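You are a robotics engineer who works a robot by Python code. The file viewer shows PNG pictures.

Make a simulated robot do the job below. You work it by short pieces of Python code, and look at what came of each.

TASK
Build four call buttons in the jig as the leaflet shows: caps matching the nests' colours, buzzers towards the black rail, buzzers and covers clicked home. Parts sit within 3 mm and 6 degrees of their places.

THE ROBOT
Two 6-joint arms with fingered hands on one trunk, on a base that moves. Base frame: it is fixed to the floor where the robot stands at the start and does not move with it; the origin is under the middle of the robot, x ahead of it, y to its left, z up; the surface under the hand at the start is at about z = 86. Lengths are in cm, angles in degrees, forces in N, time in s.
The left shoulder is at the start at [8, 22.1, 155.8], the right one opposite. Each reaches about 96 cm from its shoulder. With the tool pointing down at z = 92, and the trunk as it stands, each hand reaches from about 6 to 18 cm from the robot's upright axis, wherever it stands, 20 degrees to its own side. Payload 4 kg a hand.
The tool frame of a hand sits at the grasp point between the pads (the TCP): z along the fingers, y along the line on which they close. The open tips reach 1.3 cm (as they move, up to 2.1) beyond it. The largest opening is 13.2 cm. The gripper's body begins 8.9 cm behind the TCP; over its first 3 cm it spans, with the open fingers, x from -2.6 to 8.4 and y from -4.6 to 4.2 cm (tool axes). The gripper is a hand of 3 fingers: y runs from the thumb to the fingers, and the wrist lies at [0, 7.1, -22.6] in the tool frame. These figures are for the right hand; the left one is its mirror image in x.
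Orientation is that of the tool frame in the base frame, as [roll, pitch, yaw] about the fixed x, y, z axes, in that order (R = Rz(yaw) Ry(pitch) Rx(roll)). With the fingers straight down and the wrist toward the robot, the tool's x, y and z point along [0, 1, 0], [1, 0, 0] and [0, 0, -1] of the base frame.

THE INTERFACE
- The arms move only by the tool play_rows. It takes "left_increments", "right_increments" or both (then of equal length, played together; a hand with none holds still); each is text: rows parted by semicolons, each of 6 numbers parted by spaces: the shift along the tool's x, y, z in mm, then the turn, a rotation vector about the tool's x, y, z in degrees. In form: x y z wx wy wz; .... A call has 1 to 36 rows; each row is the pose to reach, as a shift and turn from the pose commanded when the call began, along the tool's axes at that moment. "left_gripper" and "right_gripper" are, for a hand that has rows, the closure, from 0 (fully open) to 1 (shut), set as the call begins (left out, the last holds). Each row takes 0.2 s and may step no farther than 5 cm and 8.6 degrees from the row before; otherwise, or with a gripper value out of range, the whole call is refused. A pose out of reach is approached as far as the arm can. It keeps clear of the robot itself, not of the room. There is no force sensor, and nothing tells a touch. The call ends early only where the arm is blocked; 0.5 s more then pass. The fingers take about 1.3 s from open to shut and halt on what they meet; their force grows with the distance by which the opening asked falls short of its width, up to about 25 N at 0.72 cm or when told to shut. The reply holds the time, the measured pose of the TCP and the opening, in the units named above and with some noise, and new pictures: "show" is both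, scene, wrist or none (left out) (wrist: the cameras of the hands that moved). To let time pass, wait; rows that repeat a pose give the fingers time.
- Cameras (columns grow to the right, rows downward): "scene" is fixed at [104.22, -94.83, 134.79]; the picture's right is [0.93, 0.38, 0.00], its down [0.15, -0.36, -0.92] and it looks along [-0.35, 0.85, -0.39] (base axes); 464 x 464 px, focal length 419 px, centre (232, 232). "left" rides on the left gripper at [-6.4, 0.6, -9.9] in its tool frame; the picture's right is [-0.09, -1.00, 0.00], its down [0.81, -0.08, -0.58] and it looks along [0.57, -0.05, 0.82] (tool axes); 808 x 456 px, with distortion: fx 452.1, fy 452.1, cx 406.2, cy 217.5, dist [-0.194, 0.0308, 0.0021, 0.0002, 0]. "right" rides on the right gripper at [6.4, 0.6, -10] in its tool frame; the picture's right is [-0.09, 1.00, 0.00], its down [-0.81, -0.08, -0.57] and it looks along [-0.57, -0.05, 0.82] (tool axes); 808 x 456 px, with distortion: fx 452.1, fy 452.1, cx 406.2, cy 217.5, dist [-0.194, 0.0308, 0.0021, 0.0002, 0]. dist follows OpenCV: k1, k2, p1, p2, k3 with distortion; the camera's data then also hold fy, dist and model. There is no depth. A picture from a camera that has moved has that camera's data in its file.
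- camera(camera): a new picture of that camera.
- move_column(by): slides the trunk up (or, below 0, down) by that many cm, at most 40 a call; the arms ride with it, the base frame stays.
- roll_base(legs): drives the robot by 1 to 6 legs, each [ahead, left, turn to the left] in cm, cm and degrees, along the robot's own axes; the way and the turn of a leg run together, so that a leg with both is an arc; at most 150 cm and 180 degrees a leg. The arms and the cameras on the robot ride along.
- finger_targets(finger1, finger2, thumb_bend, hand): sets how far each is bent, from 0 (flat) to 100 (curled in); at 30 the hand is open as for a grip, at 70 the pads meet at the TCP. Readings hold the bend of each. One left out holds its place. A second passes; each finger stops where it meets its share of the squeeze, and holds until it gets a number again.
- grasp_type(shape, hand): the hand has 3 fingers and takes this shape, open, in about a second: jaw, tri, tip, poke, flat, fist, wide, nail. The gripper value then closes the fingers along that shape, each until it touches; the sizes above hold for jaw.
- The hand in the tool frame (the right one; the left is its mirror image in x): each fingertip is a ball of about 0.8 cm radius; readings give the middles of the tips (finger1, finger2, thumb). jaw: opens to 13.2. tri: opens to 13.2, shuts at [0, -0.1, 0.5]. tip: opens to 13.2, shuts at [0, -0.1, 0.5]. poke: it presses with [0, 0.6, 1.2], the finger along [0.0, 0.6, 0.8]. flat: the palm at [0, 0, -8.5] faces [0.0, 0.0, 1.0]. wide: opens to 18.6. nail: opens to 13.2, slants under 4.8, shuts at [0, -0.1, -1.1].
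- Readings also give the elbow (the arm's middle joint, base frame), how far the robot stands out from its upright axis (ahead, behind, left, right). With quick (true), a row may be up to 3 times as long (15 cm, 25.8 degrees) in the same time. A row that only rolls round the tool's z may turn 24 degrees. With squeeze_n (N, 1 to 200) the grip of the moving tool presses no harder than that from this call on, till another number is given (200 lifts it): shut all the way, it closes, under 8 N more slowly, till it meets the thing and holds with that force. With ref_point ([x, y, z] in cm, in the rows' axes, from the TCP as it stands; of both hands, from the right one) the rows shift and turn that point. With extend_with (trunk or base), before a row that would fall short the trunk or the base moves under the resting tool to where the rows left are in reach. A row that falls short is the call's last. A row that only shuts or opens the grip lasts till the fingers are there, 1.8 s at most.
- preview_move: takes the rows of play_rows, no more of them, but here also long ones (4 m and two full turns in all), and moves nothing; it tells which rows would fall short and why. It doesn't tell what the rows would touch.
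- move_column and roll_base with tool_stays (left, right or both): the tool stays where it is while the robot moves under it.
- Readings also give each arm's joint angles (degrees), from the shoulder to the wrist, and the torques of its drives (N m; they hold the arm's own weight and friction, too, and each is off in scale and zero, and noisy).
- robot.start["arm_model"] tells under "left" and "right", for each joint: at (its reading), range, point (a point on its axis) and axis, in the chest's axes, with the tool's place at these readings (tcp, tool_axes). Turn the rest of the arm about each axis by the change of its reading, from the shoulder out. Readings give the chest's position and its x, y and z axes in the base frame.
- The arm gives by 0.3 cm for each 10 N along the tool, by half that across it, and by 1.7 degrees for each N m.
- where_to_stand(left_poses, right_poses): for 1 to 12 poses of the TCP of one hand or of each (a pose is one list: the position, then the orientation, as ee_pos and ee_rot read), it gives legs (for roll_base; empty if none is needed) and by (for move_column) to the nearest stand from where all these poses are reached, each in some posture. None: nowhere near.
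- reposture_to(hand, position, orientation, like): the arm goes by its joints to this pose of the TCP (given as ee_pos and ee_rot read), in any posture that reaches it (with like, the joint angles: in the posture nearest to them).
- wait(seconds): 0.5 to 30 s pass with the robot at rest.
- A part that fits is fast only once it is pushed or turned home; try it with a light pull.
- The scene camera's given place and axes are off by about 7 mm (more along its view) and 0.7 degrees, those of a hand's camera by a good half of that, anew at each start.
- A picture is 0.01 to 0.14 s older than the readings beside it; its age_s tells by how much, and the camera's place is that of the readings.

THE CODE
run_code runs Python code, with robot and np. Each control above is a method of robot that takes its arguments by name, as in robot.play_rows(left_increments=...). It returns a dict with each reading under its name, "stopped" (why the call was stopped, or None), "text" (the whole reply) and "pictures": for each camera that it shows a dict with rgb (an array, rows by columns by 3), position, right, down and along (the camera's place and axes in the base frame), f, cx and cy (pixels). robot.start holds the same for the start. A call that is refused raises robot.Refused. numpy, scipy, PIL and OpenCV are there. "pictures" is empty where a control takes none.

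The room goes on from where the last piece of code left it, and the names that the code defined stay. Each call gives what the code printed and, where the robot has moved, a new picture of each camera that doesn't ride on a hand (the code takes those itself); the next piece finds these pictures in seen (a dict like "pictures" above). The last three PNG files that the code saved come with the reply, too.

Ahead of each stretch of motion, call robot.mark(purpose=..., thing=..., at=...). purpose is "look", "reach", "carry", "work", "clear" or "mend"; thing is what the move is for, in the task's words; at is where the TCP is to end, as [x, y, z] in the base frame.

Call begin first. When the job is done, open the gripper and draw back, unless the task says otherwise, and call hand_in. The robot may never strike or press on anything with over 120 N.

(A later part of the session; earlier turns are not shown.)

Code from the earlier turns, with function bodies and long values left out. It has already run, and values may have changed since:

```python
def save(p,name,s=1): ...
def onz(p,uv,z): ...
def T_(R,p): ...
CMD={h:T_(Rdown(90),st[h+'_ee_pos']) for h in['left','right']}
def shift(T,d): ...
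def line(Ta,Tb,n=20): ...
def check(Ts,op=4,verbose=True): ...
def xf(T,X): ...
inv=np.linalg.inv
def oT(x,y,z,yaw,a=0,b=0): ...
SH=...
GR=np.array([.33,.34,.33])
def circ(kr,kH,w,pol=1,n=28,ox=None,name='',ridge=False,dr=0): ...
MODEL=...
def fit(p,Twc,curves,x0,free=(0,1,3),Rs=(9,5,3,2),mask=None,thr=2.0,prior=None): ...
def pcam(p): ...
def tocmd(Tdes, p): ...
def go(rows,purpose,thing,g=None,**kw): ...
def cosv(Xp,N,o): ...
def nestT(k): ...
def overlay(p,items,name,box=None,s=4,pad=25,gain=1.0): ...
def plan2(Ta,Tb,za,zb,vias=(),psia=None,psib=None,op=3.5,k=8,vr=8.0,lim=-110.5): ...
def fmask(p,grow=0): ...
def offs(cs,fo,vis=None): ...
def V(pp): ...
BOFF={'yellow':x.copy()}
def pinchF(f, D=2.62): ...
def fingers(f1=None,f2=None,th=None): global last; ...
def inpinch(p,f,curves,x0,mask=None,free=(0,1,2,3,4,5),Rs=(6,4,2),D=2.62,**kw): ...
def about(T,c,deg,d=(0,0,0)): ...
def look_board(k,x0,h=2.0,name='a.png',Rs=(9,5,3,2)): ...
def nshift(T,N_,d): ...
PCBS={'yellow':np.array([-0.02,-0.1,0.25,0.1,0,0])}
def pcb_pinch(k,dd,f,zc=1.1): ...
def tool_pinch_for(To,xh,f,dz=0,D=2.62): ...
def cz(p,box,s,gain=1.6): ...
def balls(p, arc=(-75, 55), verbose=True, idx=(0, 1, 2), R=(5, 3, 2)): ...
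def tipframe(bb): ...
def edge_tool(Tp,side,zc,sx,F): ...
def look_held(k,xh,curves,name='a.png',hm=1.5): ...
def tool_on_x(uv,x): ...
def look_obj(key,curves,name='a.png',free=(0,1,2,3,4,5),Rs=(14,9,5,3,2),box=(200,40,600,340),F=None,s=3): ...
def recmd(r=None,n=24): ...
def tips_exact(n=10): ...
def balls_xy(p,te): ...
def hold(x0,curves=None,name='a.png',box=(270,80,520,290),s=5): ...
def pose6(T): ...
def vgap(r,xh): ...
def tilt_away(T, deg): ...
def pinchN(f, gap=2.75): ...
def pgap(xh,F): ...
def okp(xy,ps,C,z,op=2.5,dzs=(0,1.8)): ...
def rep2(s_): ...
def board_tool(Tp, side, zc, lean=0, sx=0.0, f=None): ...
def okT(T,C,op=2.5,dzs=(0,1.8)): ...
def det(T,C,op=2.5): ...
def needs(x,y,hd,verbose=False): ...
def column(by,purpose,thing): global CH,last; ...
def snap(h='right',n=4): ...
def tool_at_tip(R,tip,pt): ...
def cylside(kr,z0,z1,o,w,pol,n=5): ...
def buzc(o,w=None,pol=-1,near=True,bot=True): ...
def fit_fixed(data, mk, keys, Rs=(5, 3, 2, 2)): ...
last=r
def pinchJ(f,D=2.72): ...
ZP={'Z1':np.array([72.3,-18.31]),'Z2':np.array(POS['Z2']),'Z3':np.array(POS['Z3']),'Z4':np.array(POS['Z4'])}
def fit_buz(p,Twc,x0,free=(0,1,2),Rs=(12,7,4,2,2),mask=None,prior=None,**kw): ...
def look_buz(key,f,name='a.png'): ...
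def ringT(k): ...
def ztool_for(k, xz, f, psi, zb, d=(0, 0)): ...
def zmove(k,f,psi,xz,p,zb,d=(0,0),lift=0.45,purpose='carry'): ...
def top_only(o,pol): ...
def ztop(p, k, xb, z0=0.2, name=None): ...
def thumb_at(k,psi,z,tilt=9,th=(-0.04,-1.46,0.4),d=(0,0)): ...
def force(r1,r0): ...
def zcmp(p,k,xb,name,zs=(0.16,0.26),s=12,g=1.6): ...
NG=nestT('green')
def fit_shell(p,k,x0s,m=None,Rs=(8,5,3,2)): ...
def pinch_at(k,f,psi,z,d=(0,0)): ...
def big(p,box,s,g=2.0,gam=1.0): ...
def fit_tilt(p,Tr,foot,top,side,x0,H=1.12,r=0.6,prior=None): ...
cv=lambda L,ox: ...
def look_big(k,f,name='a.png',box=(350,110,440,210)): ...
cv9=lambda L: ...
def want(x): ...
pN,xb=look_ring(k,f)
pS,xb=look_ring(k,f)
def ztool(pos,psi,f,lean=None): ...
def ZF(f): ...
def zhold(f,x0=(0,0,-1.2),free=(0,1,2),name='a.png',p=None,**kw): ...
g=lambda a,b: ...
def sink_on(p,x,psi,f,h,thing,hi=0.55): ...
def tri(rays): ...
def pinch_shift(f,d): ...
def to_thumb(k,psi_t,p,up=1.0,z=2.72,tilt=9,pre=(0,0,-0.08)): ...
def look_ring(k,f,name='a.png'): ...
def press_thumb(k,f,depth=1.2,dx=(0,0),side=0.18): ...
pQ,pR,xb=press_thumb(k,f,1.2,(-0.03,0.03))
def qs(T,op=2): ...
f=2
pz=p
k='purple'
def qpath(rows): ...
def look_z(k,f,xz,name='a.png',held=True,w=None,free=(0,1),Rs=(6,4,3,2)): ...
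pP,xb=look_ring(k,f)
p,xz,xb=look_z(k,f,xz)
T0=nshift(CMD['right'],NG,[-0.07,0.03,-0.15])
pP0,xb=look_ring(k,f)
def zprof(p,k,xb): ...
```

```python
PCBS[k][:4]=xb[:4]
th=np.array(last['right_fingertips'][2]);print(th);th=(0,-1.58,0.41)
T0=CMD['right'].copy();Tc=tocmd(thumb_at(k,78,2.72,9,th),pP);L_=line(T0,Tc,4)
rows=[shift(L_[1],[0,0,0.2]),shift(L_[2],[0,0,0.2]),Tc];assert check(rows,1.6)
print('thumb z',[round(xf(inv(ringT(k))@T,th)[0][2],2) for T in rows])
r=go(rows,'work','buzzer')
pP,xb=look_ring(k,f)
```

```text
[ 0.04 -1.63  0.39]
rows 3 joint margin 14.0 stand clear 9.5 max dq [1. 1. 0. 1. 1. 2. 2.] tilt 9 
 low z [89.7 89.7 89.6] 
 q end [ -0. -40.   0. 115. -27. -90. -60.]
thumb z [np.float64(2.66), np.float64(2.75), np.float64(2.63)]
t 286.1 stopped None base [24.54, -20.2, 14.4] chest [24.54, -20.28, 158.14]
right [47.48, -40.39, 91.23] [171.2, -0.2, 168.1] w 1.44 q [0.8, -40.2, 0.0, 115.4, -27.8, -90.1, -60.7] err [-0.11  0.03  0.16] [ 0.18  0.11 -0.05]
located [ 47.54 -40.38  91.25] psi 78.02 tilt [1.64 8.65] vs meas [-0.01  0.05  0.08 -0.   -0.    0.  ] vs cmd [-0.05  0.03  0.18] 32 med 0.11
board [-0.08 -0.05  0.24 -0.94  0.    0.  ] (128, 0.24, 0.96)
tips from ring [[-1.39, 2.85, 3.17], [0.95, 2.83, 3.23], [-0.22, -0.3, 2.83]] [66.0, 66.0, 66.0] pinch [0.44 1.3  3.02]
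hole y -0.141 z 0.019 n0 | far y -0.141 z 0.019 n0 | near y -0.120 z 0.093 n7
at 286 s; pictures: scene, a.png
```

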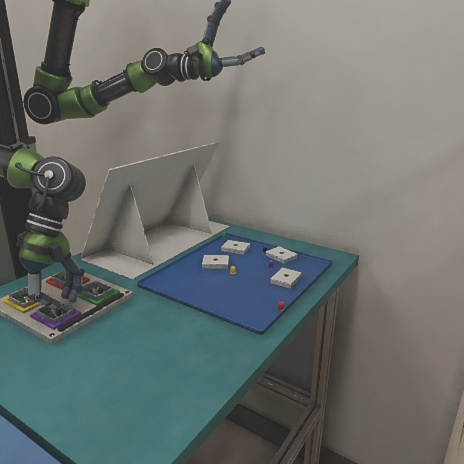

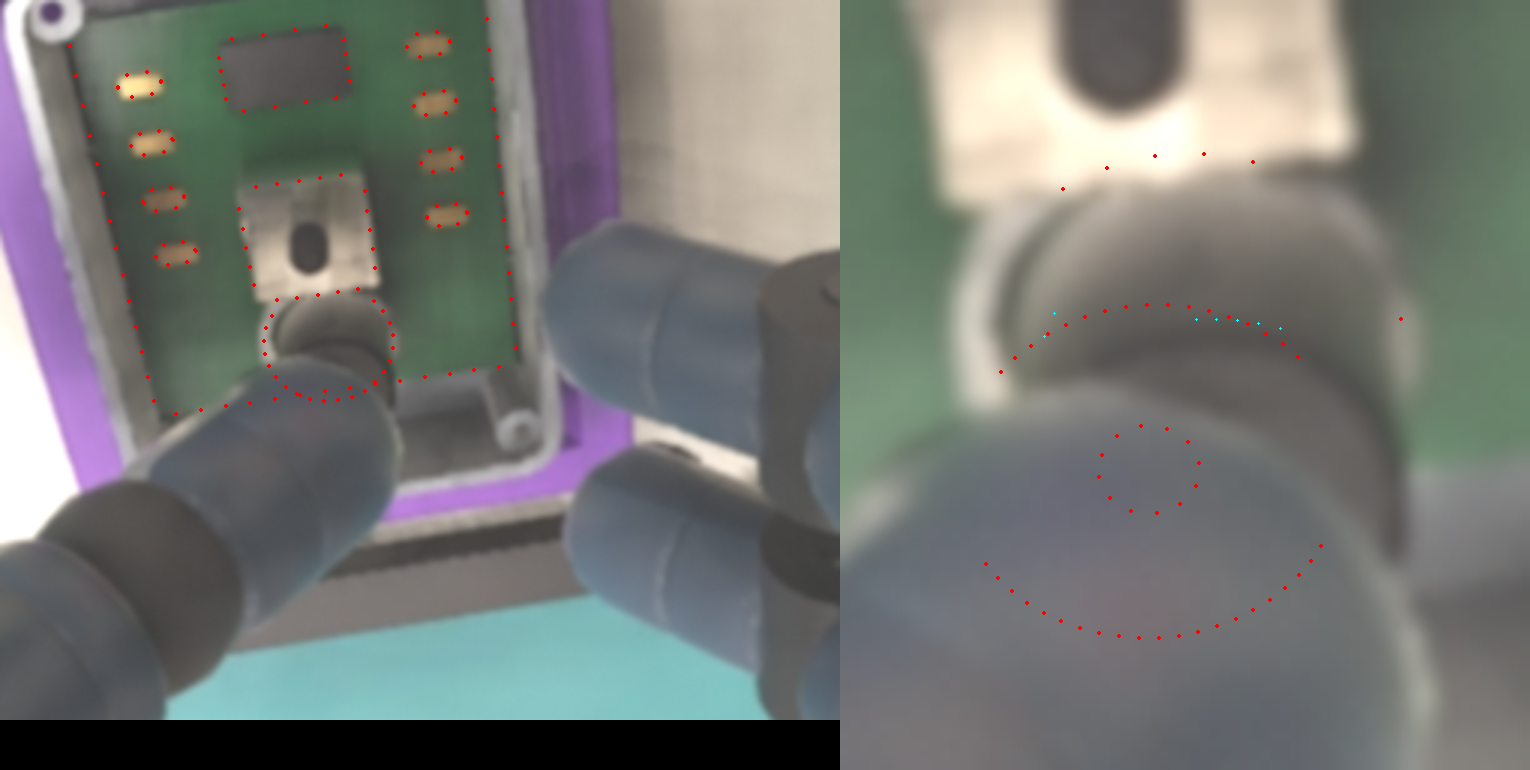

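```python
PCBS[k][:4]=xb[:4]
def press_thumb(k,f,depth=1.2,dx=(0,0),side=0.18):
    Tp0=CMD['right'].copy();r0=last;back=-Tp0[:3,1].copy();back[2]=0;back/=np.linalg.norm(back)
    P=lambda s,b:shift(nshift(Tp0,NG,[dx[0],dx[1],-s*depth]),back*b*side)
    r=go(([P(.05,0)] if np.hypot(*dx)>0.15 else [])+[P(.25,.25),P(.5,.45),P(.75,.72),P(1,1)],'work','buzzer');force(r,r0)
    p1,_=look_ring(k,f,'a.png')
    r=go([P(.75,.72),P(.5,.3),P(.25,0),P(-.1,0)],'work','buzzer')
    p2,xb=look_ring(k,f,'b.png');return p1,p2,xb
pQ,pR2,xb=press_thumb(k,f,1.25,(0.22,0.26))
```

```text
t 287.6 stopped None base [24.54, -20.21, 14.4] chest [24.43, -20.21, 158.18]
right [47.74, -40.42, 90.49] [171.7, -0.1, 168.1] w 1.55 q [0.4, -39.2, 0.0, 113.6, -28.2, -89.7, -60.0] err [-0.09 -0.04  0.67] [ 0.68  0.01 -0.07]
dtau [-0.06  1.29 -1.03 -5.73  2.27  0.79  0.2 ] F [-3.4 -6.2 24.1] Jz [-0.    0.1   0.3  -0.03 -0.02  0.  ]
located [ 47.79 -40.42  90.54] psi 78.07 tilt [1.66 8.06] vs meas [ 0.    0.05 -0.01 -0.01 -0.   -0.  ] vs cmd [-0.04 -0.03  0.72] 28 med 0.08
board [-0.08  0.09  0.24 -0.23  0.    0.  ] (121, 0.38, 0.92)
tips from ring [[-1.11, 2.73, 2.44], [1.23, 2.68, 2.5], [0.08, -0.12, 2.45]] [66.0, 66.0, 66.0] pinch [0.7  1.15 2.31]
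hole y 0.020 z 0.054 n0 | far y 0.020 z 0.054 n0 | near y 0.006 z 0.048 n14
t 289.0 stopped None base [24.55, -20.19, 14.4] chest [24.63, -20.25, 158.13]
right [47.91, -40.11, 91.21] [171.2, 0.0, 168.0] w 1.33 q [-0.1, -39.6, 0.0, 115.2, -27.6, -90.7, -60.1] err [0.05 0.1  0.01] [ 0.18 -0.1   0.02]
located [ 47.94 -40.1   91.25] psi 78.04 tilt [1.8  8.57] vs meas [-0.02  0.07 -0.02 -0.01 -0.   -0.01] vs cmd [0.07 0.11 0.06] 29 med 0.09
board [ 0.04 -0.17  0.24 -0.31  0.    0.  ] (131, 0.2, 0.92)
tips from ring [[-1.15, 3.34, 3.17], [1.19, 3.28, 3.23], [0.01, -0.33, 2.44]] [66.0, 66.0, 65.0] pinch [0.66 1.76 3.02]
hole y -0.171 z -0.233 n2 | far y -0.108 z -0.089 n0 | near y -0.129 z -0.091 n9
at 289 s; pictures: scene, a.png, b.png
```

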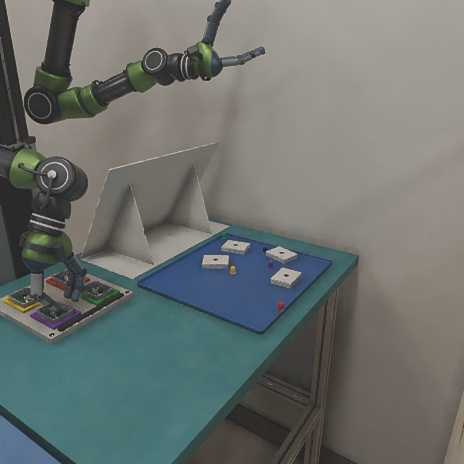

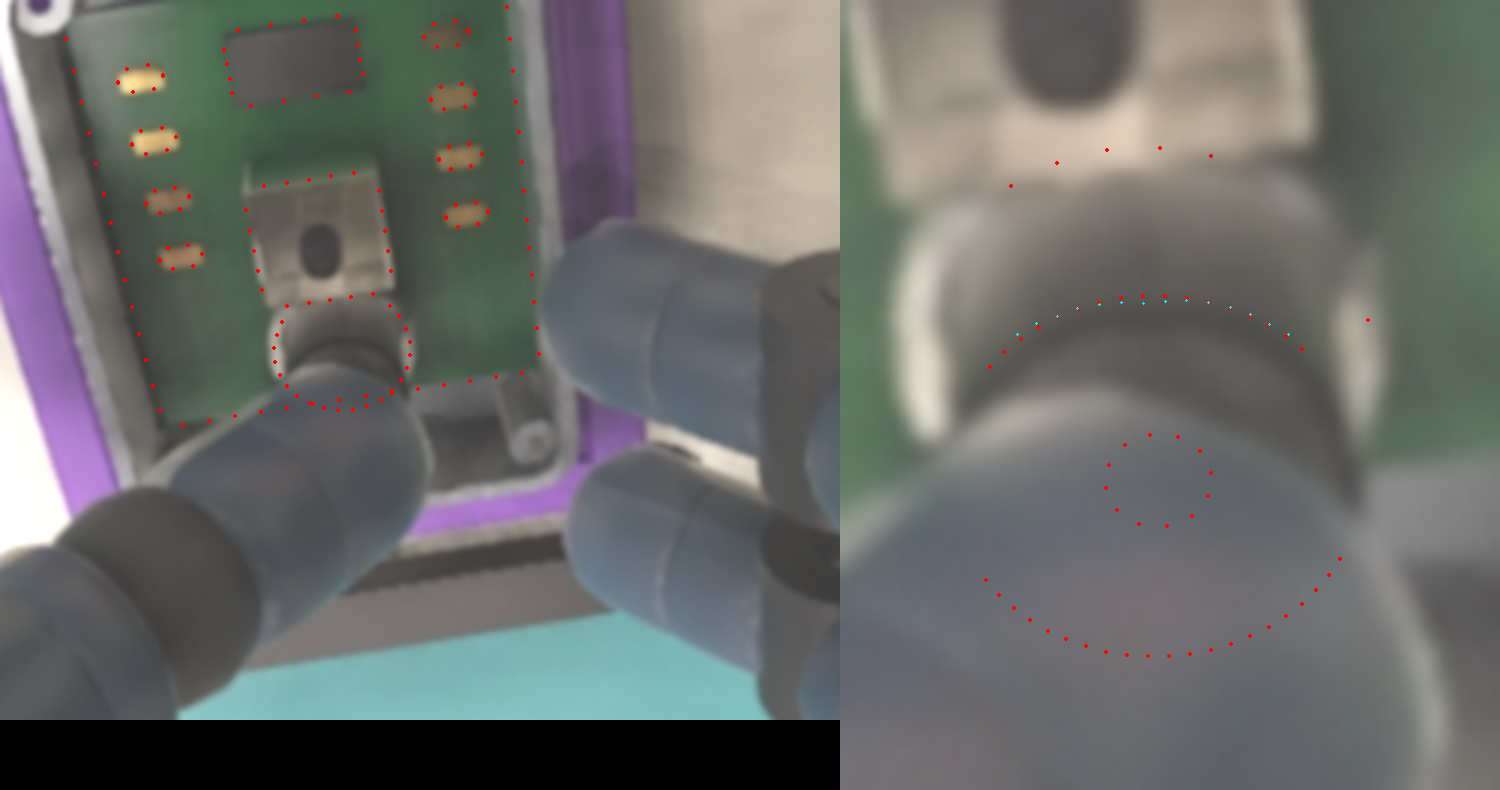

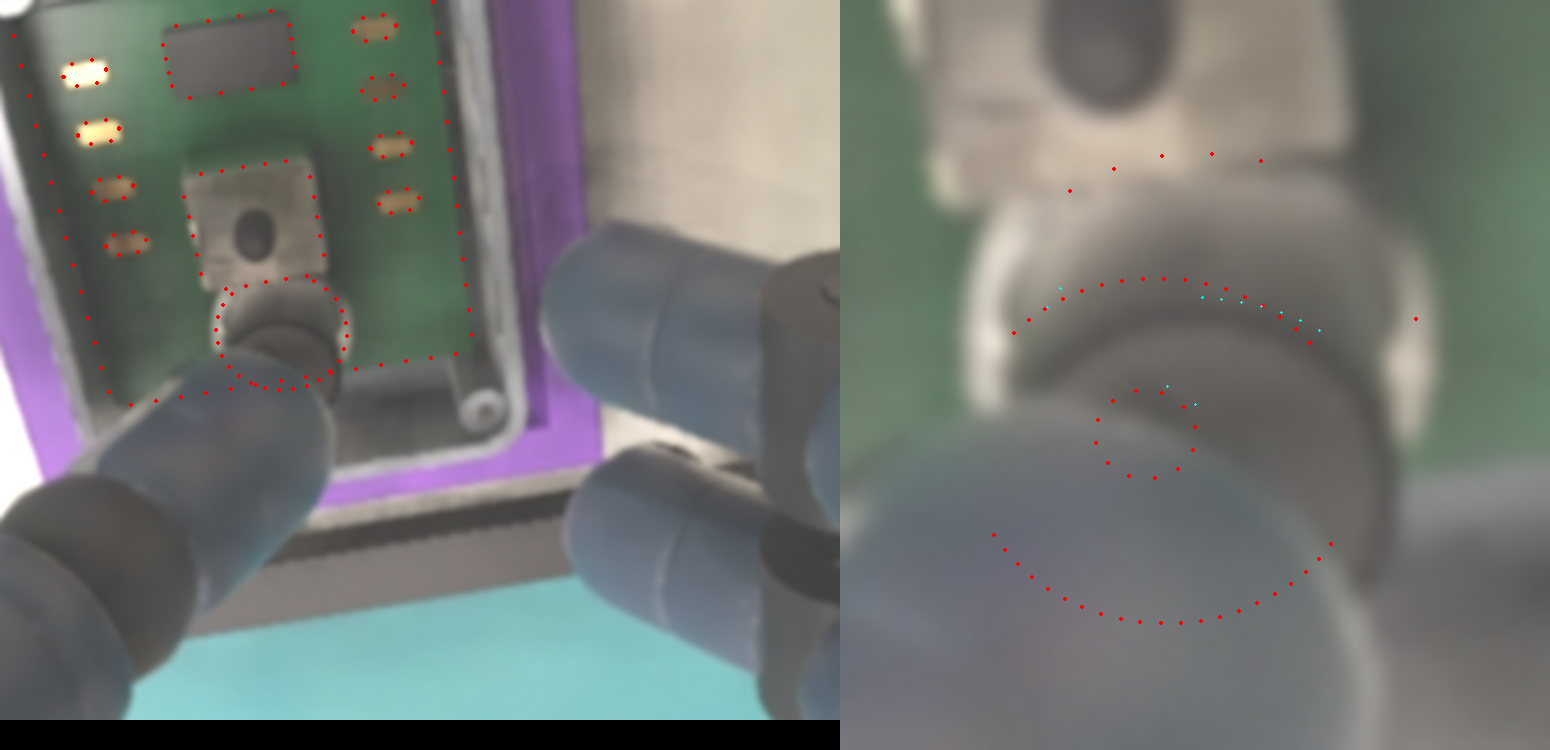

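```python
PCBS[k][:4]=xb[:4]
T0=CMD['right'].copy()
r=go([shift(T0,[0,0,0.6]),shift(T0,[0,0,1.5])],'clear','buzzer')
pS2,xb=look_ring(k,f)
```

```text
t 290.0 stopped None base [24.54, -20.2, 14.4] chest [24.61, -20.26, 158.14]
right [47.72, -40.09, 92.8] [171.2, 0.0, 168.0] w 1.51 q [-0.4, -40.5, 0.0, 118.2, -27.5, -92.7, -60.8] err [-0.14  0.12  0.1 ] [ 0.18 -0.1   0.02]
located [ 47.8  -40.06  92.79] psi 78.03 tilt [1.8 8.6] vs meas [-0.04  0.04  0.02 -0.02 -0.01  0.01] vs cmd [-0.06  0.15  0.09] 37 med 0.08
board [ 0.03 -0.17  0.24 -0.28  0.    0.  ] (134, 0.17, 0.93)
tips from ring [[-1.29, 3.34, 4.71], [1.05, 3.29, 4.77], [-0.12, 0.24, 4.38]] [66.0, 66.0, 66.0] pinch [0.52 1.77 4.56]
hole y -0.014 z 0.186 n12 | far y 0.015 z 0.299 n9 | near y -0.006 z 0.010 n12
at 290 s; pictures: scene, a.png
```

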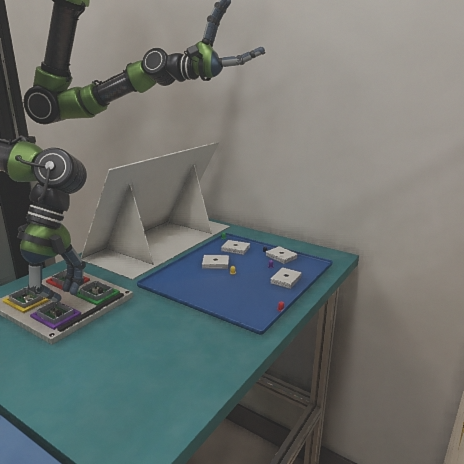

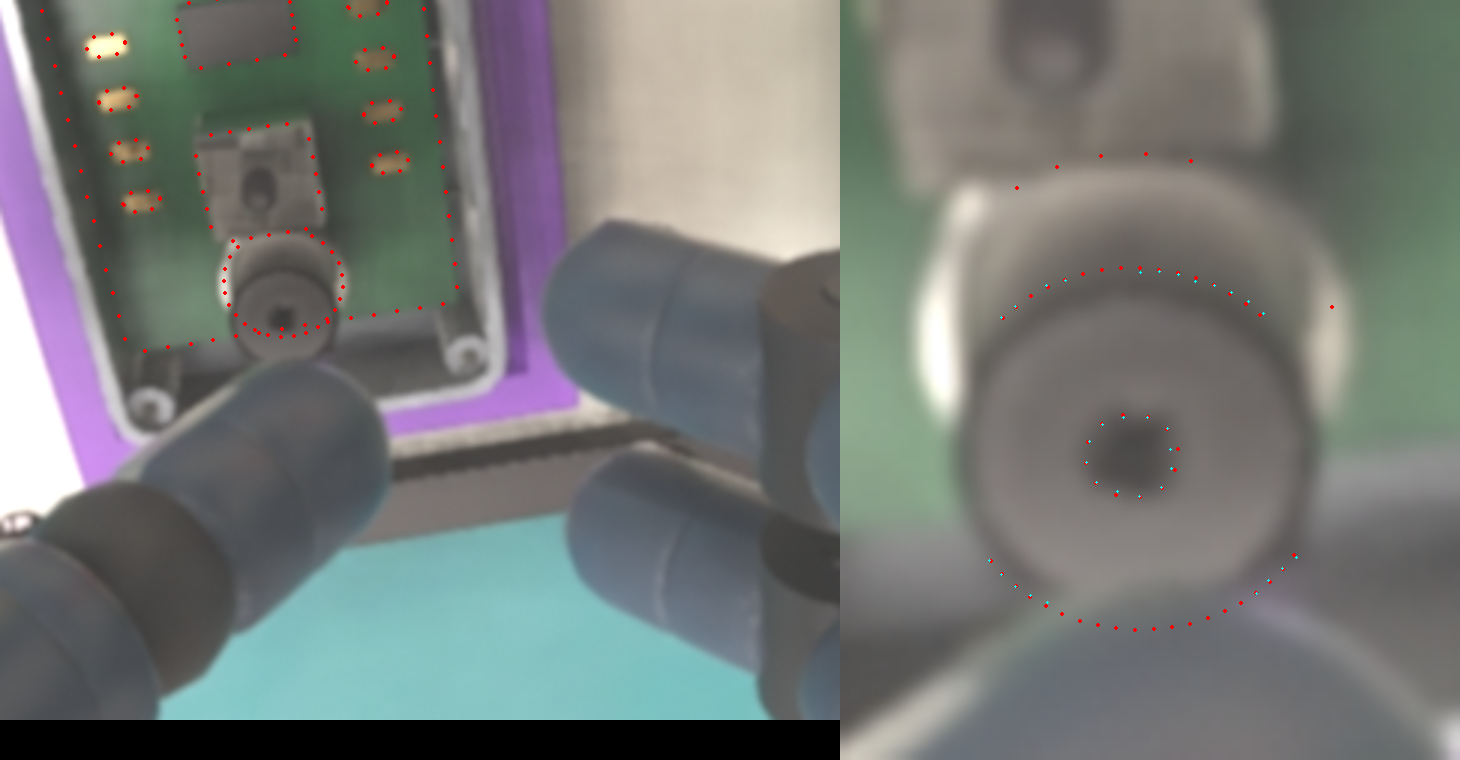

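```python
PCBS[k][:4]=xb[:4];ZP['Z3']=np.array([75.05,5.93])
q=pcam(pz);c0=onz(q,[(366,101)],87.8);c1=onz(q,[(262,0)],87.8);e=(c1-c0)[:2];e/=np.linalg.norm(e);nC=np.array([-e[1],e[0]]);print(c0,e,nC,'Z3 from edge',(ZP['Z3']-c0[:2])@nC)
for ln in(3,5):
  for ps in(-100,-106,-112,-118):
    T=ztool([*ZP['Z3'],87.75],ps,1,ln);tp=xf(T,[[1.2,1.55,.52],[-1.2,1.55,.52],[0,-1.62,.42]])
    print(ln,ps,qs(T),'|',qs(shift(T,[0,0,2])),'edge',((tp[:,:2]-c0[:2])@nC).round(2))
```

```text
[76.22  3.39 87.8 ] [0.46 0.89] [-0.89  0.46] Z3 from edge 2.210607004811962
3 -100 m  7 c11.9 J1  -33 J2   39 J6  -35 J7  122 | m 11 c10.6 J1  -33 J2   33 J6  -42 J7  130 edge [1.12 3.41 3.22]
3 -106 m  8 c11.0 J1  -34 J2   37 J6  -33 J7  133 | m 12 c10.0 J1  -34 J2   32 J6  -40 J7  139 edge [1.27 3.62 3.08]
3 -112 m  9 c10.4 J1  -34 J2   35 J6  -31 J7  143 | m 12 c 9.6 J1  -34 J2   31 J6  -38 J7  148 edge [1.42 3.81 2.92]
3 -118 m  9 c 9.9 J1  -35 J2   35 J6  -30 J7  155 | m 13 c 9.2 J1  -35 J2   31 J6  -36 J7  158 edge [1.58 3.98 2.76]
5 -100 none | m 10 c11.6 J1  -33 J2   35 J6  -42 J7  129 edge [1.12 3.41 3.23]
5 -106 m  5 c12.9 J1  -33 J2   42 J6  -31 J7  128 | m 11 c11.0 J1  -33 J2   34 J6  -40 J7  138 edge [1.27 3.62 3.08]
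5 -112 m  7 c11.7 J1  -34 J2   39 J6  -31 J7  140 | m 11 c10.4 J1  -34 J2   33 J6  -38 J7  147 edge [1.42 3.81 2.92]
5 -118 m  8 c11.0 J1  -34 J2   37 J6  -29 J7  152 | m 12 c 9.9 J1  -34 J2   32 J6  -37 J7  157 edge [1.58 3.98 2.76]
at 290 s; pictures: none, as the robot has not moved
```

```python
LEAN=3.0;f=1;psp=-105
Tb=ztool([*ZP['Z3'],86.6+3.2],psp,f)
rows,ok=plan2(CMD['right'],Tb,92.8,91.5,op=2.0,lim=-109);qpath(rows);assert ok
r=go(rows,'reach','buzzer',g=0.89,squeeze_n=12)
p,x,x3=look_buz('Z3',f);pz=p
save(p,'b.png')
```

```text
rows 26 joint margin 5.9 stand clear 2.4 max dq [ 4.  5.  0.  9.  5.  8. 10.] tilt 18 
 low z [91.3 91.2 91.2 91.  90.8 90.7 90.7 90.7 90.7 90.7 90.8 90.8 90.8 90.7 90.7 90.6 90.6 90.5 90.5 90.4 90.4 90.4 90.3 90.3 89.7 88.9] 
 q end [-34.  32.   0.  38.  27. -40. 137.]
 J1 [ -3.  -7. -10. -12. -13. -14. -15. -15. -16. -16. -17. -17. -18. -19. -20. -21. -22. -24. -25. -26. -28. -29. -31. -32. -34. -34.] 
 J2 [-39. -35. -32. -31. -30. -28. -26. -24. -21. -18. -14. -10.  -5.  -0.   2.   4.   7.   9.  11.  13.  16.  19.  22.  26.  31.  32.] 
 J6 [ -97. -104. -108. -108. -108. -107. -108. -108. -109. -109. -109. -109. -109. -108. -103.  -98.  -92.  -87.  -80.  -74.  -68.  -62.  -56.  -50.  -43.  -40.] 
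 J7 [-57. -47. -38. -28. -19. -11.  -2.   6.  14.  23.  32.  40.  49.  57.  65.  72.  79.  86.  92.  99. 106. 114. 122. 131. 139. 137.]
t 296.4 stopped None base [24.54, -20.2, 14.4] chest [24.77, -19.96, 158.07]
right [74.56, 6.16, 90.22] [176.5, 1.7, -14.8] w 1.51 q [-33.6, 30.7, 0.0, 40.9, 26.0, -41.6, 138.5] err [ 0.04  0.09 -0.04] [-0.01 -0.06 -0.17]
floor fixed [75.09  5.97 86.6 ] (49, 0.3, 0.92) free [74.98  6.01 86.37] (49, 0.16, 0.96)
 pinch [-0.    0.02  3.26]
at 296 s; pictures: scene, a.png, b.png
```

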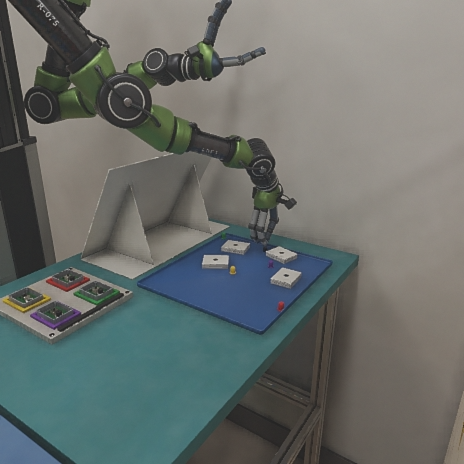

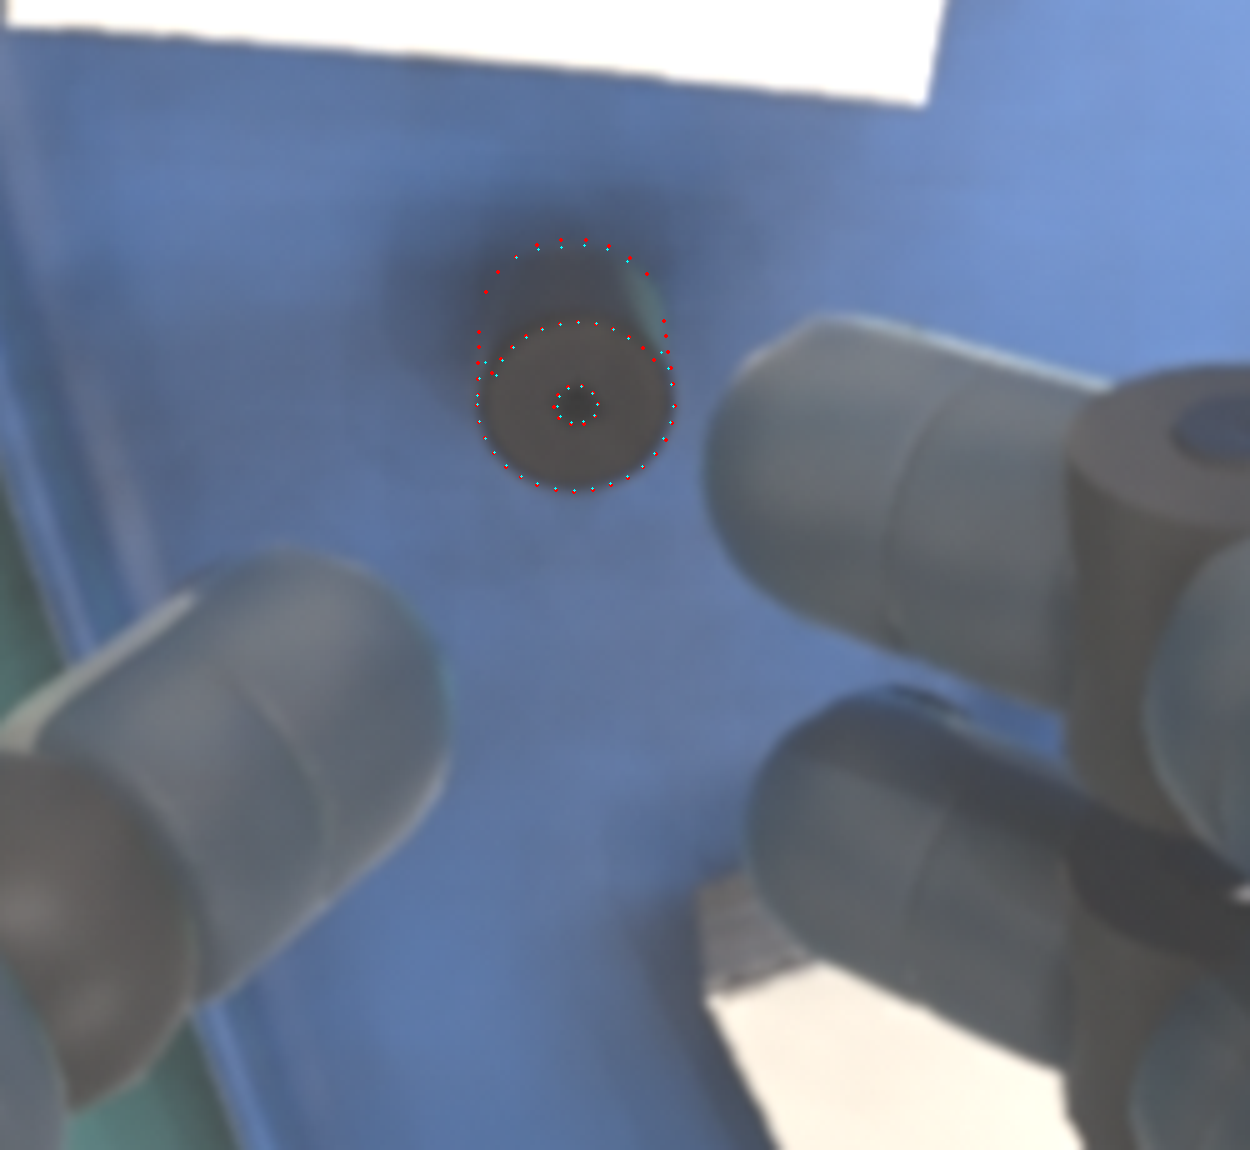

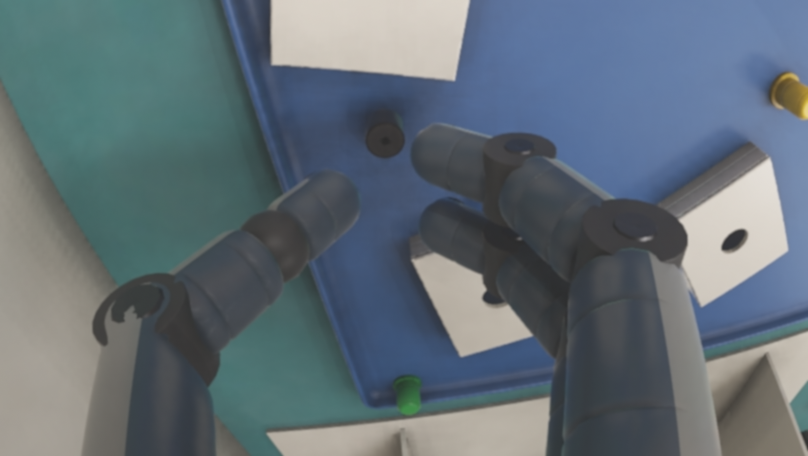

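```python
xm=(x+x3)/2
sink_on(pz,xm,psp,f,1.33,'buzzer')
p,xz,it=zhold(f,x0=(0,0,-1.35));print(last['right_fingertips'])
_,xz1,_=zhold(f,x0=(0,0,-1.3),free=(0,1),p=p,name=None)
```

```text
t 297.5 stopped None base [24.54, -20.2, 14.4] chest [24.78, -19.93, 158.07]
right [74.63, 6.03, 88.19] [176.4, 1.7, -15.3] w 1.51 q [-33.6, 34.4, 0.0, 30.4, 29.5, -35.5, 134.2] err [ 0.16 -0.04 -0.02] [-0.15 -0.16  0.2 ]
buzzer in pinch [-0.13  0.07 -1.39  0.    0.    0.  ] (45, 0.22, 0.96)
[[1.16, 1.56, 0.54], [-1.18, 1.5, 0.47], [0.01, -1.57, 0.39]]
buzzer in pinch [-0.08  0.04 -1.3   0.    0.    0.  ] (45, 0.23, 0.93)
at 298 s; pictures: scene, a.png
```

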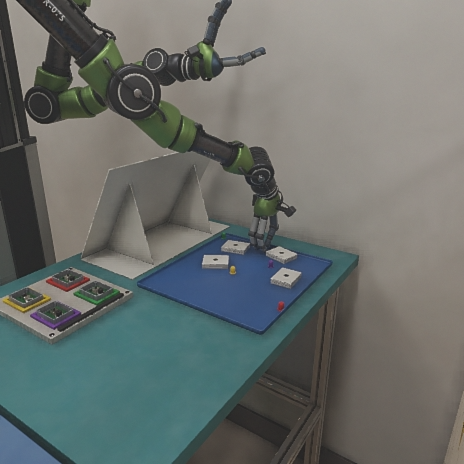

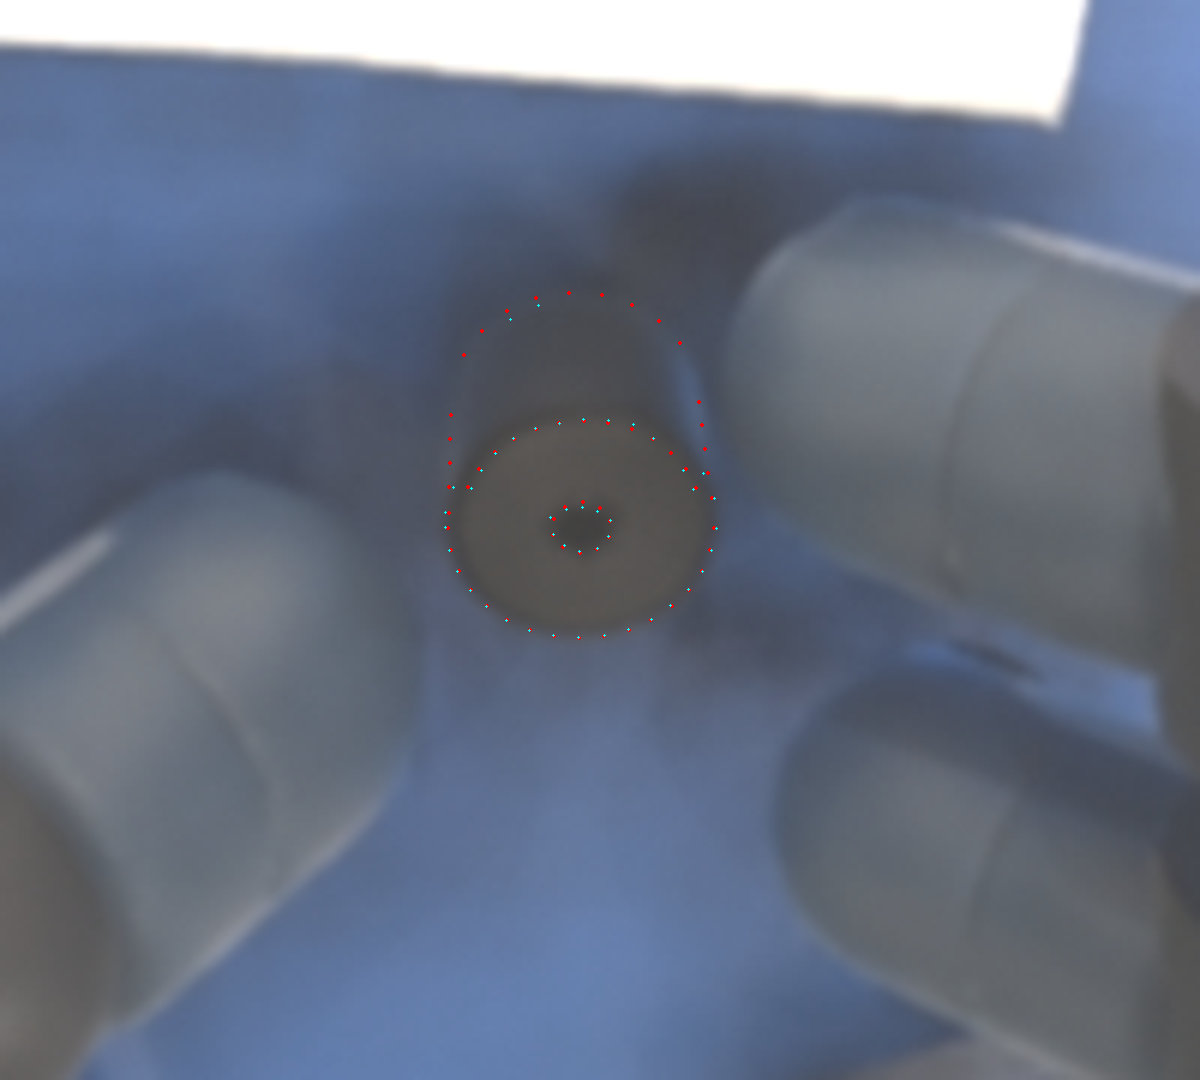

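```python
T2=pinch_shift(f,[-0.05,0,0.02])
r=go([T2]*5,'reach','buzzer',g=0.96,squeeze_n=2.5)
p,xz,it=zhold(f,x0=(-0.1,0,-1.35));print(last['right_fingertips'],last['right_bend'])
tp=np.array(last['right_fingertips']);dd=np.linalg.norm(tp[f-1]-tp[2]);print('tip distance',dd)
if 2.55<dd<2.95 and abs(xz[0])<0.22:
    T0=CMD['right'].copy()
    r=go([shift(T0,[0,0,0.5]),shift(T0,[0,0,1.3]),shift(T0,[0,0,2.1])],'carry','buzzer')
    p,xz,it=zhold(f,x0=xz[:3],name='b.png');print(last['right_fingertips'],last['right_bend'])
    _,xz1,_=zhold(f,x0=(0,0,-1.3),free=(0,1),p=p,name=None)
```

```text
t 298.9 stopped None base [24.54, -20.2, 14.4] chest [24.77, -19.94, 158.07]
right [74.35, 6.23, 88.26] [176.3, 1.7, -15.2] w 0.75 q [-33.8, 34.0, 0.0, 31.2, 29.2, -35.8, 134.6] err [-0.07  0.17  0.03] [-0.25 -0.16  0.1 ]
buzzer in pinch [-0.13 -0.02 -1.35  0.    0.    0.  ] (34, 0.43, 0.79)
[[1.25, 1.24, 0.45], [-1.12, 1.01, 0.39], [-0.01, -1.15, 0.38]] [68.0, 69.0, 68.0]
tip distance 2.7027023513513284
t 300.0 stopped None base [24.54, -20.2, 14.4] chest [24.76, -19.96, 158.07]
right [74.56, 6.02, 90.2] [176.5, 1.7, -15.3] w 0.75 q [-33.7, 30.5, 0.0, 41.0, 25.6, -41.4, 139.2] err [ 0.14 -0.04 -0.13] [-0.05 -0.16  0.2 ]
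buzzer in pinch [-0.15  0.03 -1.41  0.    0.    0.  ] (32, 0.19, 0.81)
[[1.25, 1.24, 0.45], [-1.12, 1.01, 0.39], [-0.01, -1.15, 0.38]] [68.0, 69.0, 68.0]
buzzer in pinch [-0.09 -0.01 -1.3   0.    0.    0.  ] (32, 0.28, 0.81)
at 300 s; pictures: scene, a.png, b.png
```

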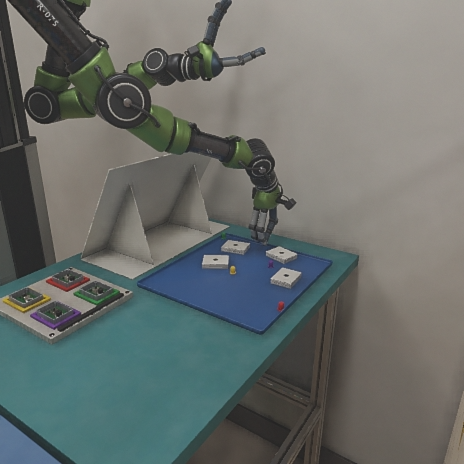

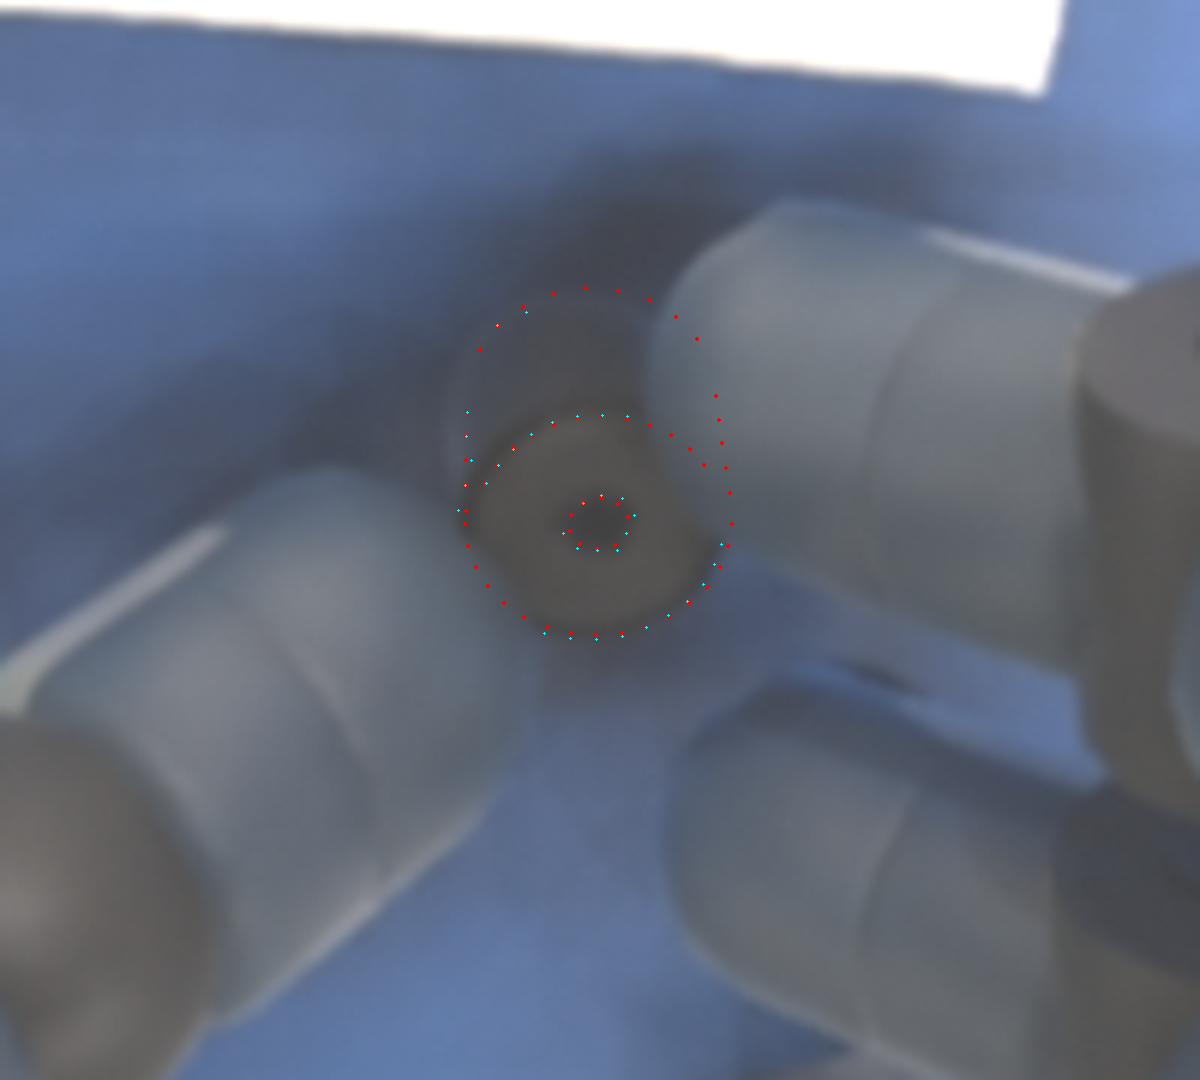

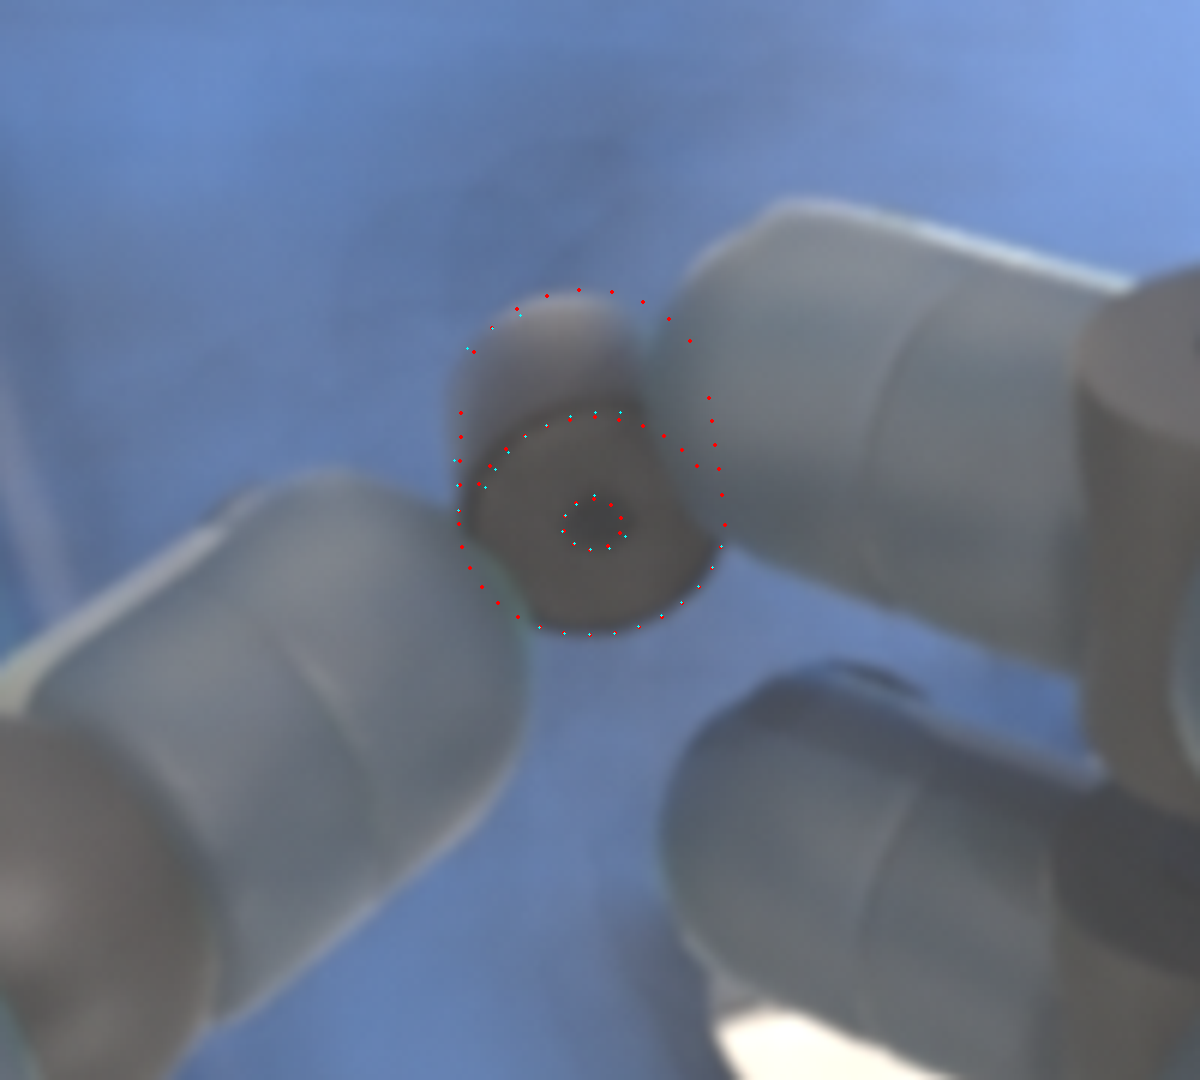

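```python
xz=np.array([-0.08,-0.01,-1.28,0,0,0]);k='yellow'
LP=6.0
def ztool_for(k,xz,f,psi,zb,d=(0,0)):
    c=xf(ringT(k),[d[0],d[1],zb])[0];T=ztool(c,psi,f,LP);return shift(T,c-xf(T@ZF(f),xz[:3])[0])
def rimclr(P,s0):
    # distance of a point (nest frame) from the shell's rim
    x,y=abs(P[0]-s0[0]),abs(P[1]-s0[1]);ins=min(2.81-x,2.11-y);out=np.hypot(max(x-3.01,0),max(y-2.31,0));h=max(ins,out,0);return np.hypot(h,max(P[2]-1.42,0))
for ps in(40,46,52,58):
    T=inv(nestT(k))@ztool_for(k,xz,f,ps,0.38);tp=xf(T,[[1.2,1.22,.45],[-1.2,1.0,.42],[0,-1.2,.38],[1.2,1.5,.5],[-1.2,1.5,.5],[0,-1.58,.41]]);nail=xf(T,[[-1.2+a,1.0+b,1.4] for a in(-.5,.5) for b in(0,.3)])
    print(ps,tp[:3].round(2).tolist(),[round(rimclr(P,BOFF[k])-.8,2) for P in tp],'nail u',nail[:,0].min().round(2),nail[:,2].min().round(2))
psi=48
Tb=ztool_for(k,xz,f,psi,1.2)
for vias in([],[(58,-22,92.5,-10)]):
    rows,ok=plan2(CMD['right'],Tb,92.0,92.5,vias=vias,op=1.5,lim=-109);print(ok);qpath(rows)
```

```text
40 [[1.58, 1.3, 1.95], [3.33, -0.34, 2.15], [1.05, -1.35, 1.91]] [np.float64(0.09), np.float64(-0.01), np.float64(0.18), np.float64(-0.09), np.float64(0.13), np.float64(-0.1)] nail u 3.05 1.13
46 [[1.44, 1.31, 1.95], [3.35, -0.15, 2.15], [1.18, -1.38, 1.91]] [np.float64(0.09), np.float64(-0.0), np.float64(0.15), np.float64(-0.11), np.float64(0.11), np.float64(-0.15)] nail u 3.03 1.13
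52 [[1.29, 1.29, 1.95], [3.34, 0.05, 2.15], [1.32, -1.41, 1.91]] [np.float64(0.1), np.float64(-0.0), np.float64(0.13), np.float64(-0.11), np.float64(0.08), np.float64(-0.18)] nail u 3.0 1.13
58 [[1.14, 1.27, 1.95], [3.32, 0.24, 2.15], [1.45, -1.42, 1.91]] [np.float64(0.12), np.float64(-0.01), np.float64(0.12), np.float64(-0.1), np.float64(0.04), np.float64(-0.19)] nail u 2.95 1.13
rows 22 joint margin 6.1 stand clear -2.1 max dq [ 8.  5.  0. 10.  4.  7.  9.] tilt 9 
 low z [90.  90.7 90.8 90.8 90.8 90.8 90.9 90.9 90.9 91.  91.  91.  91.  91.  91.  91.  91.  91.  91.1 91.2 90.3 89.4] 
 q end [ -48.  -47.    0.  116.    5. -103.   15.]
False
 J1 [-34. -33. -32. -31. -30. -29. -28. -27. -26. -26. -25. -25. -25. -25. -26. -26. -28. -30. -33. -39. -47. -48.] 
 J2 [ 30.  25.  20.  15.  11.   7.   3.  -0.  -4.  -7. -10. -14. -18. -23. -28. -33. -37. -40. -43. -46. -48. -47.] 
 J6 [ -43.  -50.  -56.  -62.  -68.  -74.  -80.  -86.  -91.  -97. -101. -106. -109. -109. -108. -108. -108. -108. -109. -108. -105. -103.] 
 J7 [140. 135. 126. 119. 111. 104.  97.  91.  84.  77.  70.  63.  55.  46.  38.  30.  24.  18.  14.  12.  15.  15.]
rows 23 joint margin 5.9 stand clear 0.8 max dq [10.  6.  0.  9.  5.  7.  9.] tilt 14 
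 low z [89.9 90.8 90.8 90.9 90.9 91.  91.  91.1 91.1 91.2 91.2 91.2 91.1 91.1 91.  91.  91.  91.  91.  91.1 91.2 90.3 89.4] 
 q end [ -48.  -47.    0.  116.    5. -103.   15.]
False
 J1 [-34. -32. -30. -29. -27. -25. -24. -23. -22. -21. -20. -19. -18. -18. -18. -18. -19. -21. -23. -28. -37. -47. -48.] 
 J2 [ 30.  26.  22.  18.  15.  12.  10.   7.   4.   1.  -2.  -6. -12. -18. -23. -28. -32. -36. -40. -43. -46. -48. -47.] 
 J6 [ -43.  -50.  -56.  -63.  -69.  -76.  -82.  -88.  -94. -100. -105. -109. -109. -109. -108. -108. -107. -107. -108. -108. -108. -105. -103.] 
 J7 [140. 133. 124. 115. 108. 101.  94.  87.  80.  73.  66.  59.  50.  41.  33.  25.  18.  12.   7.   5.   8.  15.  15.]
at 300 s; pictures: none, as the robot has not moved
```

```python
psi=46;Tb=ztool_for(k,xz,f,psi,1.25)
rows,ok=plan2(CMD['right'],Tb,92.0,92.5,vias=[(57,-26,92.5,-15)],op=1.5,lim=-109);qpath(rows);assert ok
r=go(rows,'carry','buzzer')
p,xz,xb=look_z(k,f,xz)
```

```text
rows 23 joint margin 6.0 stand clear 2.9 max dq [13.  6.  0.  9.  5.  7.  9.] tilt 13 
 low z [89.9 90.8 90.8 90.9 91.  91.  91.1 91.1 91.2 91.2 91.2 91.2 91.1 91.1 91.  91.  91.  91.  91.1 91.1 91.2 90.3 89.5] 
 q end [ -46.  -47.    0.  116.    5. -104.   15.]
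 J1 [-34. -32. -30. -28. -25. -23. -21. -19. -17. -15. -14. -13. -12. -11. -11. -11. -12. -14. -17. -22. -33. -46. -46.] 
 J2 [ 30.  26.  20.  16.  12.   8.   4.   1.  -2.  -5.  -8. -12. -18. -23. -27. -31. -35. -38. -41. -43. -46. -48. -47.] 
 J6 [ -43.  -49.  -56.  -63.  -70.  -76.  -83.  -89.  -95. -101. -106. -109. -109. -109. -108. -108. -107. -107. -108. -108. -108. -105. -104.] 
 J7 [140. 135. 127. 118. 110. 102.  94.  87.  80.  72.  65.  56.  47.  38.  29.  22.  15.   9.   5.   3.   7.  15.  15.]
t 305.8 stopped None base [24.54, -20.2, 14.4] chest [24.56, -20.24, 158.11]
right [38.15, -39.83, 90.8] [175.3, 4.4, 136.0] w 0.74 q [-46.2, -47.5, 0.0, 115.9, 5.1, -103.6, 15.7] err [ 0.19  0.1  -0.01] [ 0.12 -0.08 -0.04]
located [ 38.2  -39.86  90.89] psi 46.33 tilt [6.51 0.29] vs meas [-0.    0.05  0.   -0.   -0.06 -0.02] vs cmd [0.23 0.07 0.08] 82 med 0.13
buzzer in pinch [-0.04 -0.06 -1.28  0.    0.    0.  ] (30, 0.33, 0.8)
board [-0.06 -0.18  0.25  0.16  0.    0.  ] (112, 0.2, 0.99)
buzzer foot from ring [0.23 0.25 1.32] tilt [-3.09  0.48]
tips in nest [[1.57, 1.35, 2.82], [3.5, 0.02, 3.12], [1.43, -1.23, 2.86]]
at 306 s; pictures: scene, a.png
```

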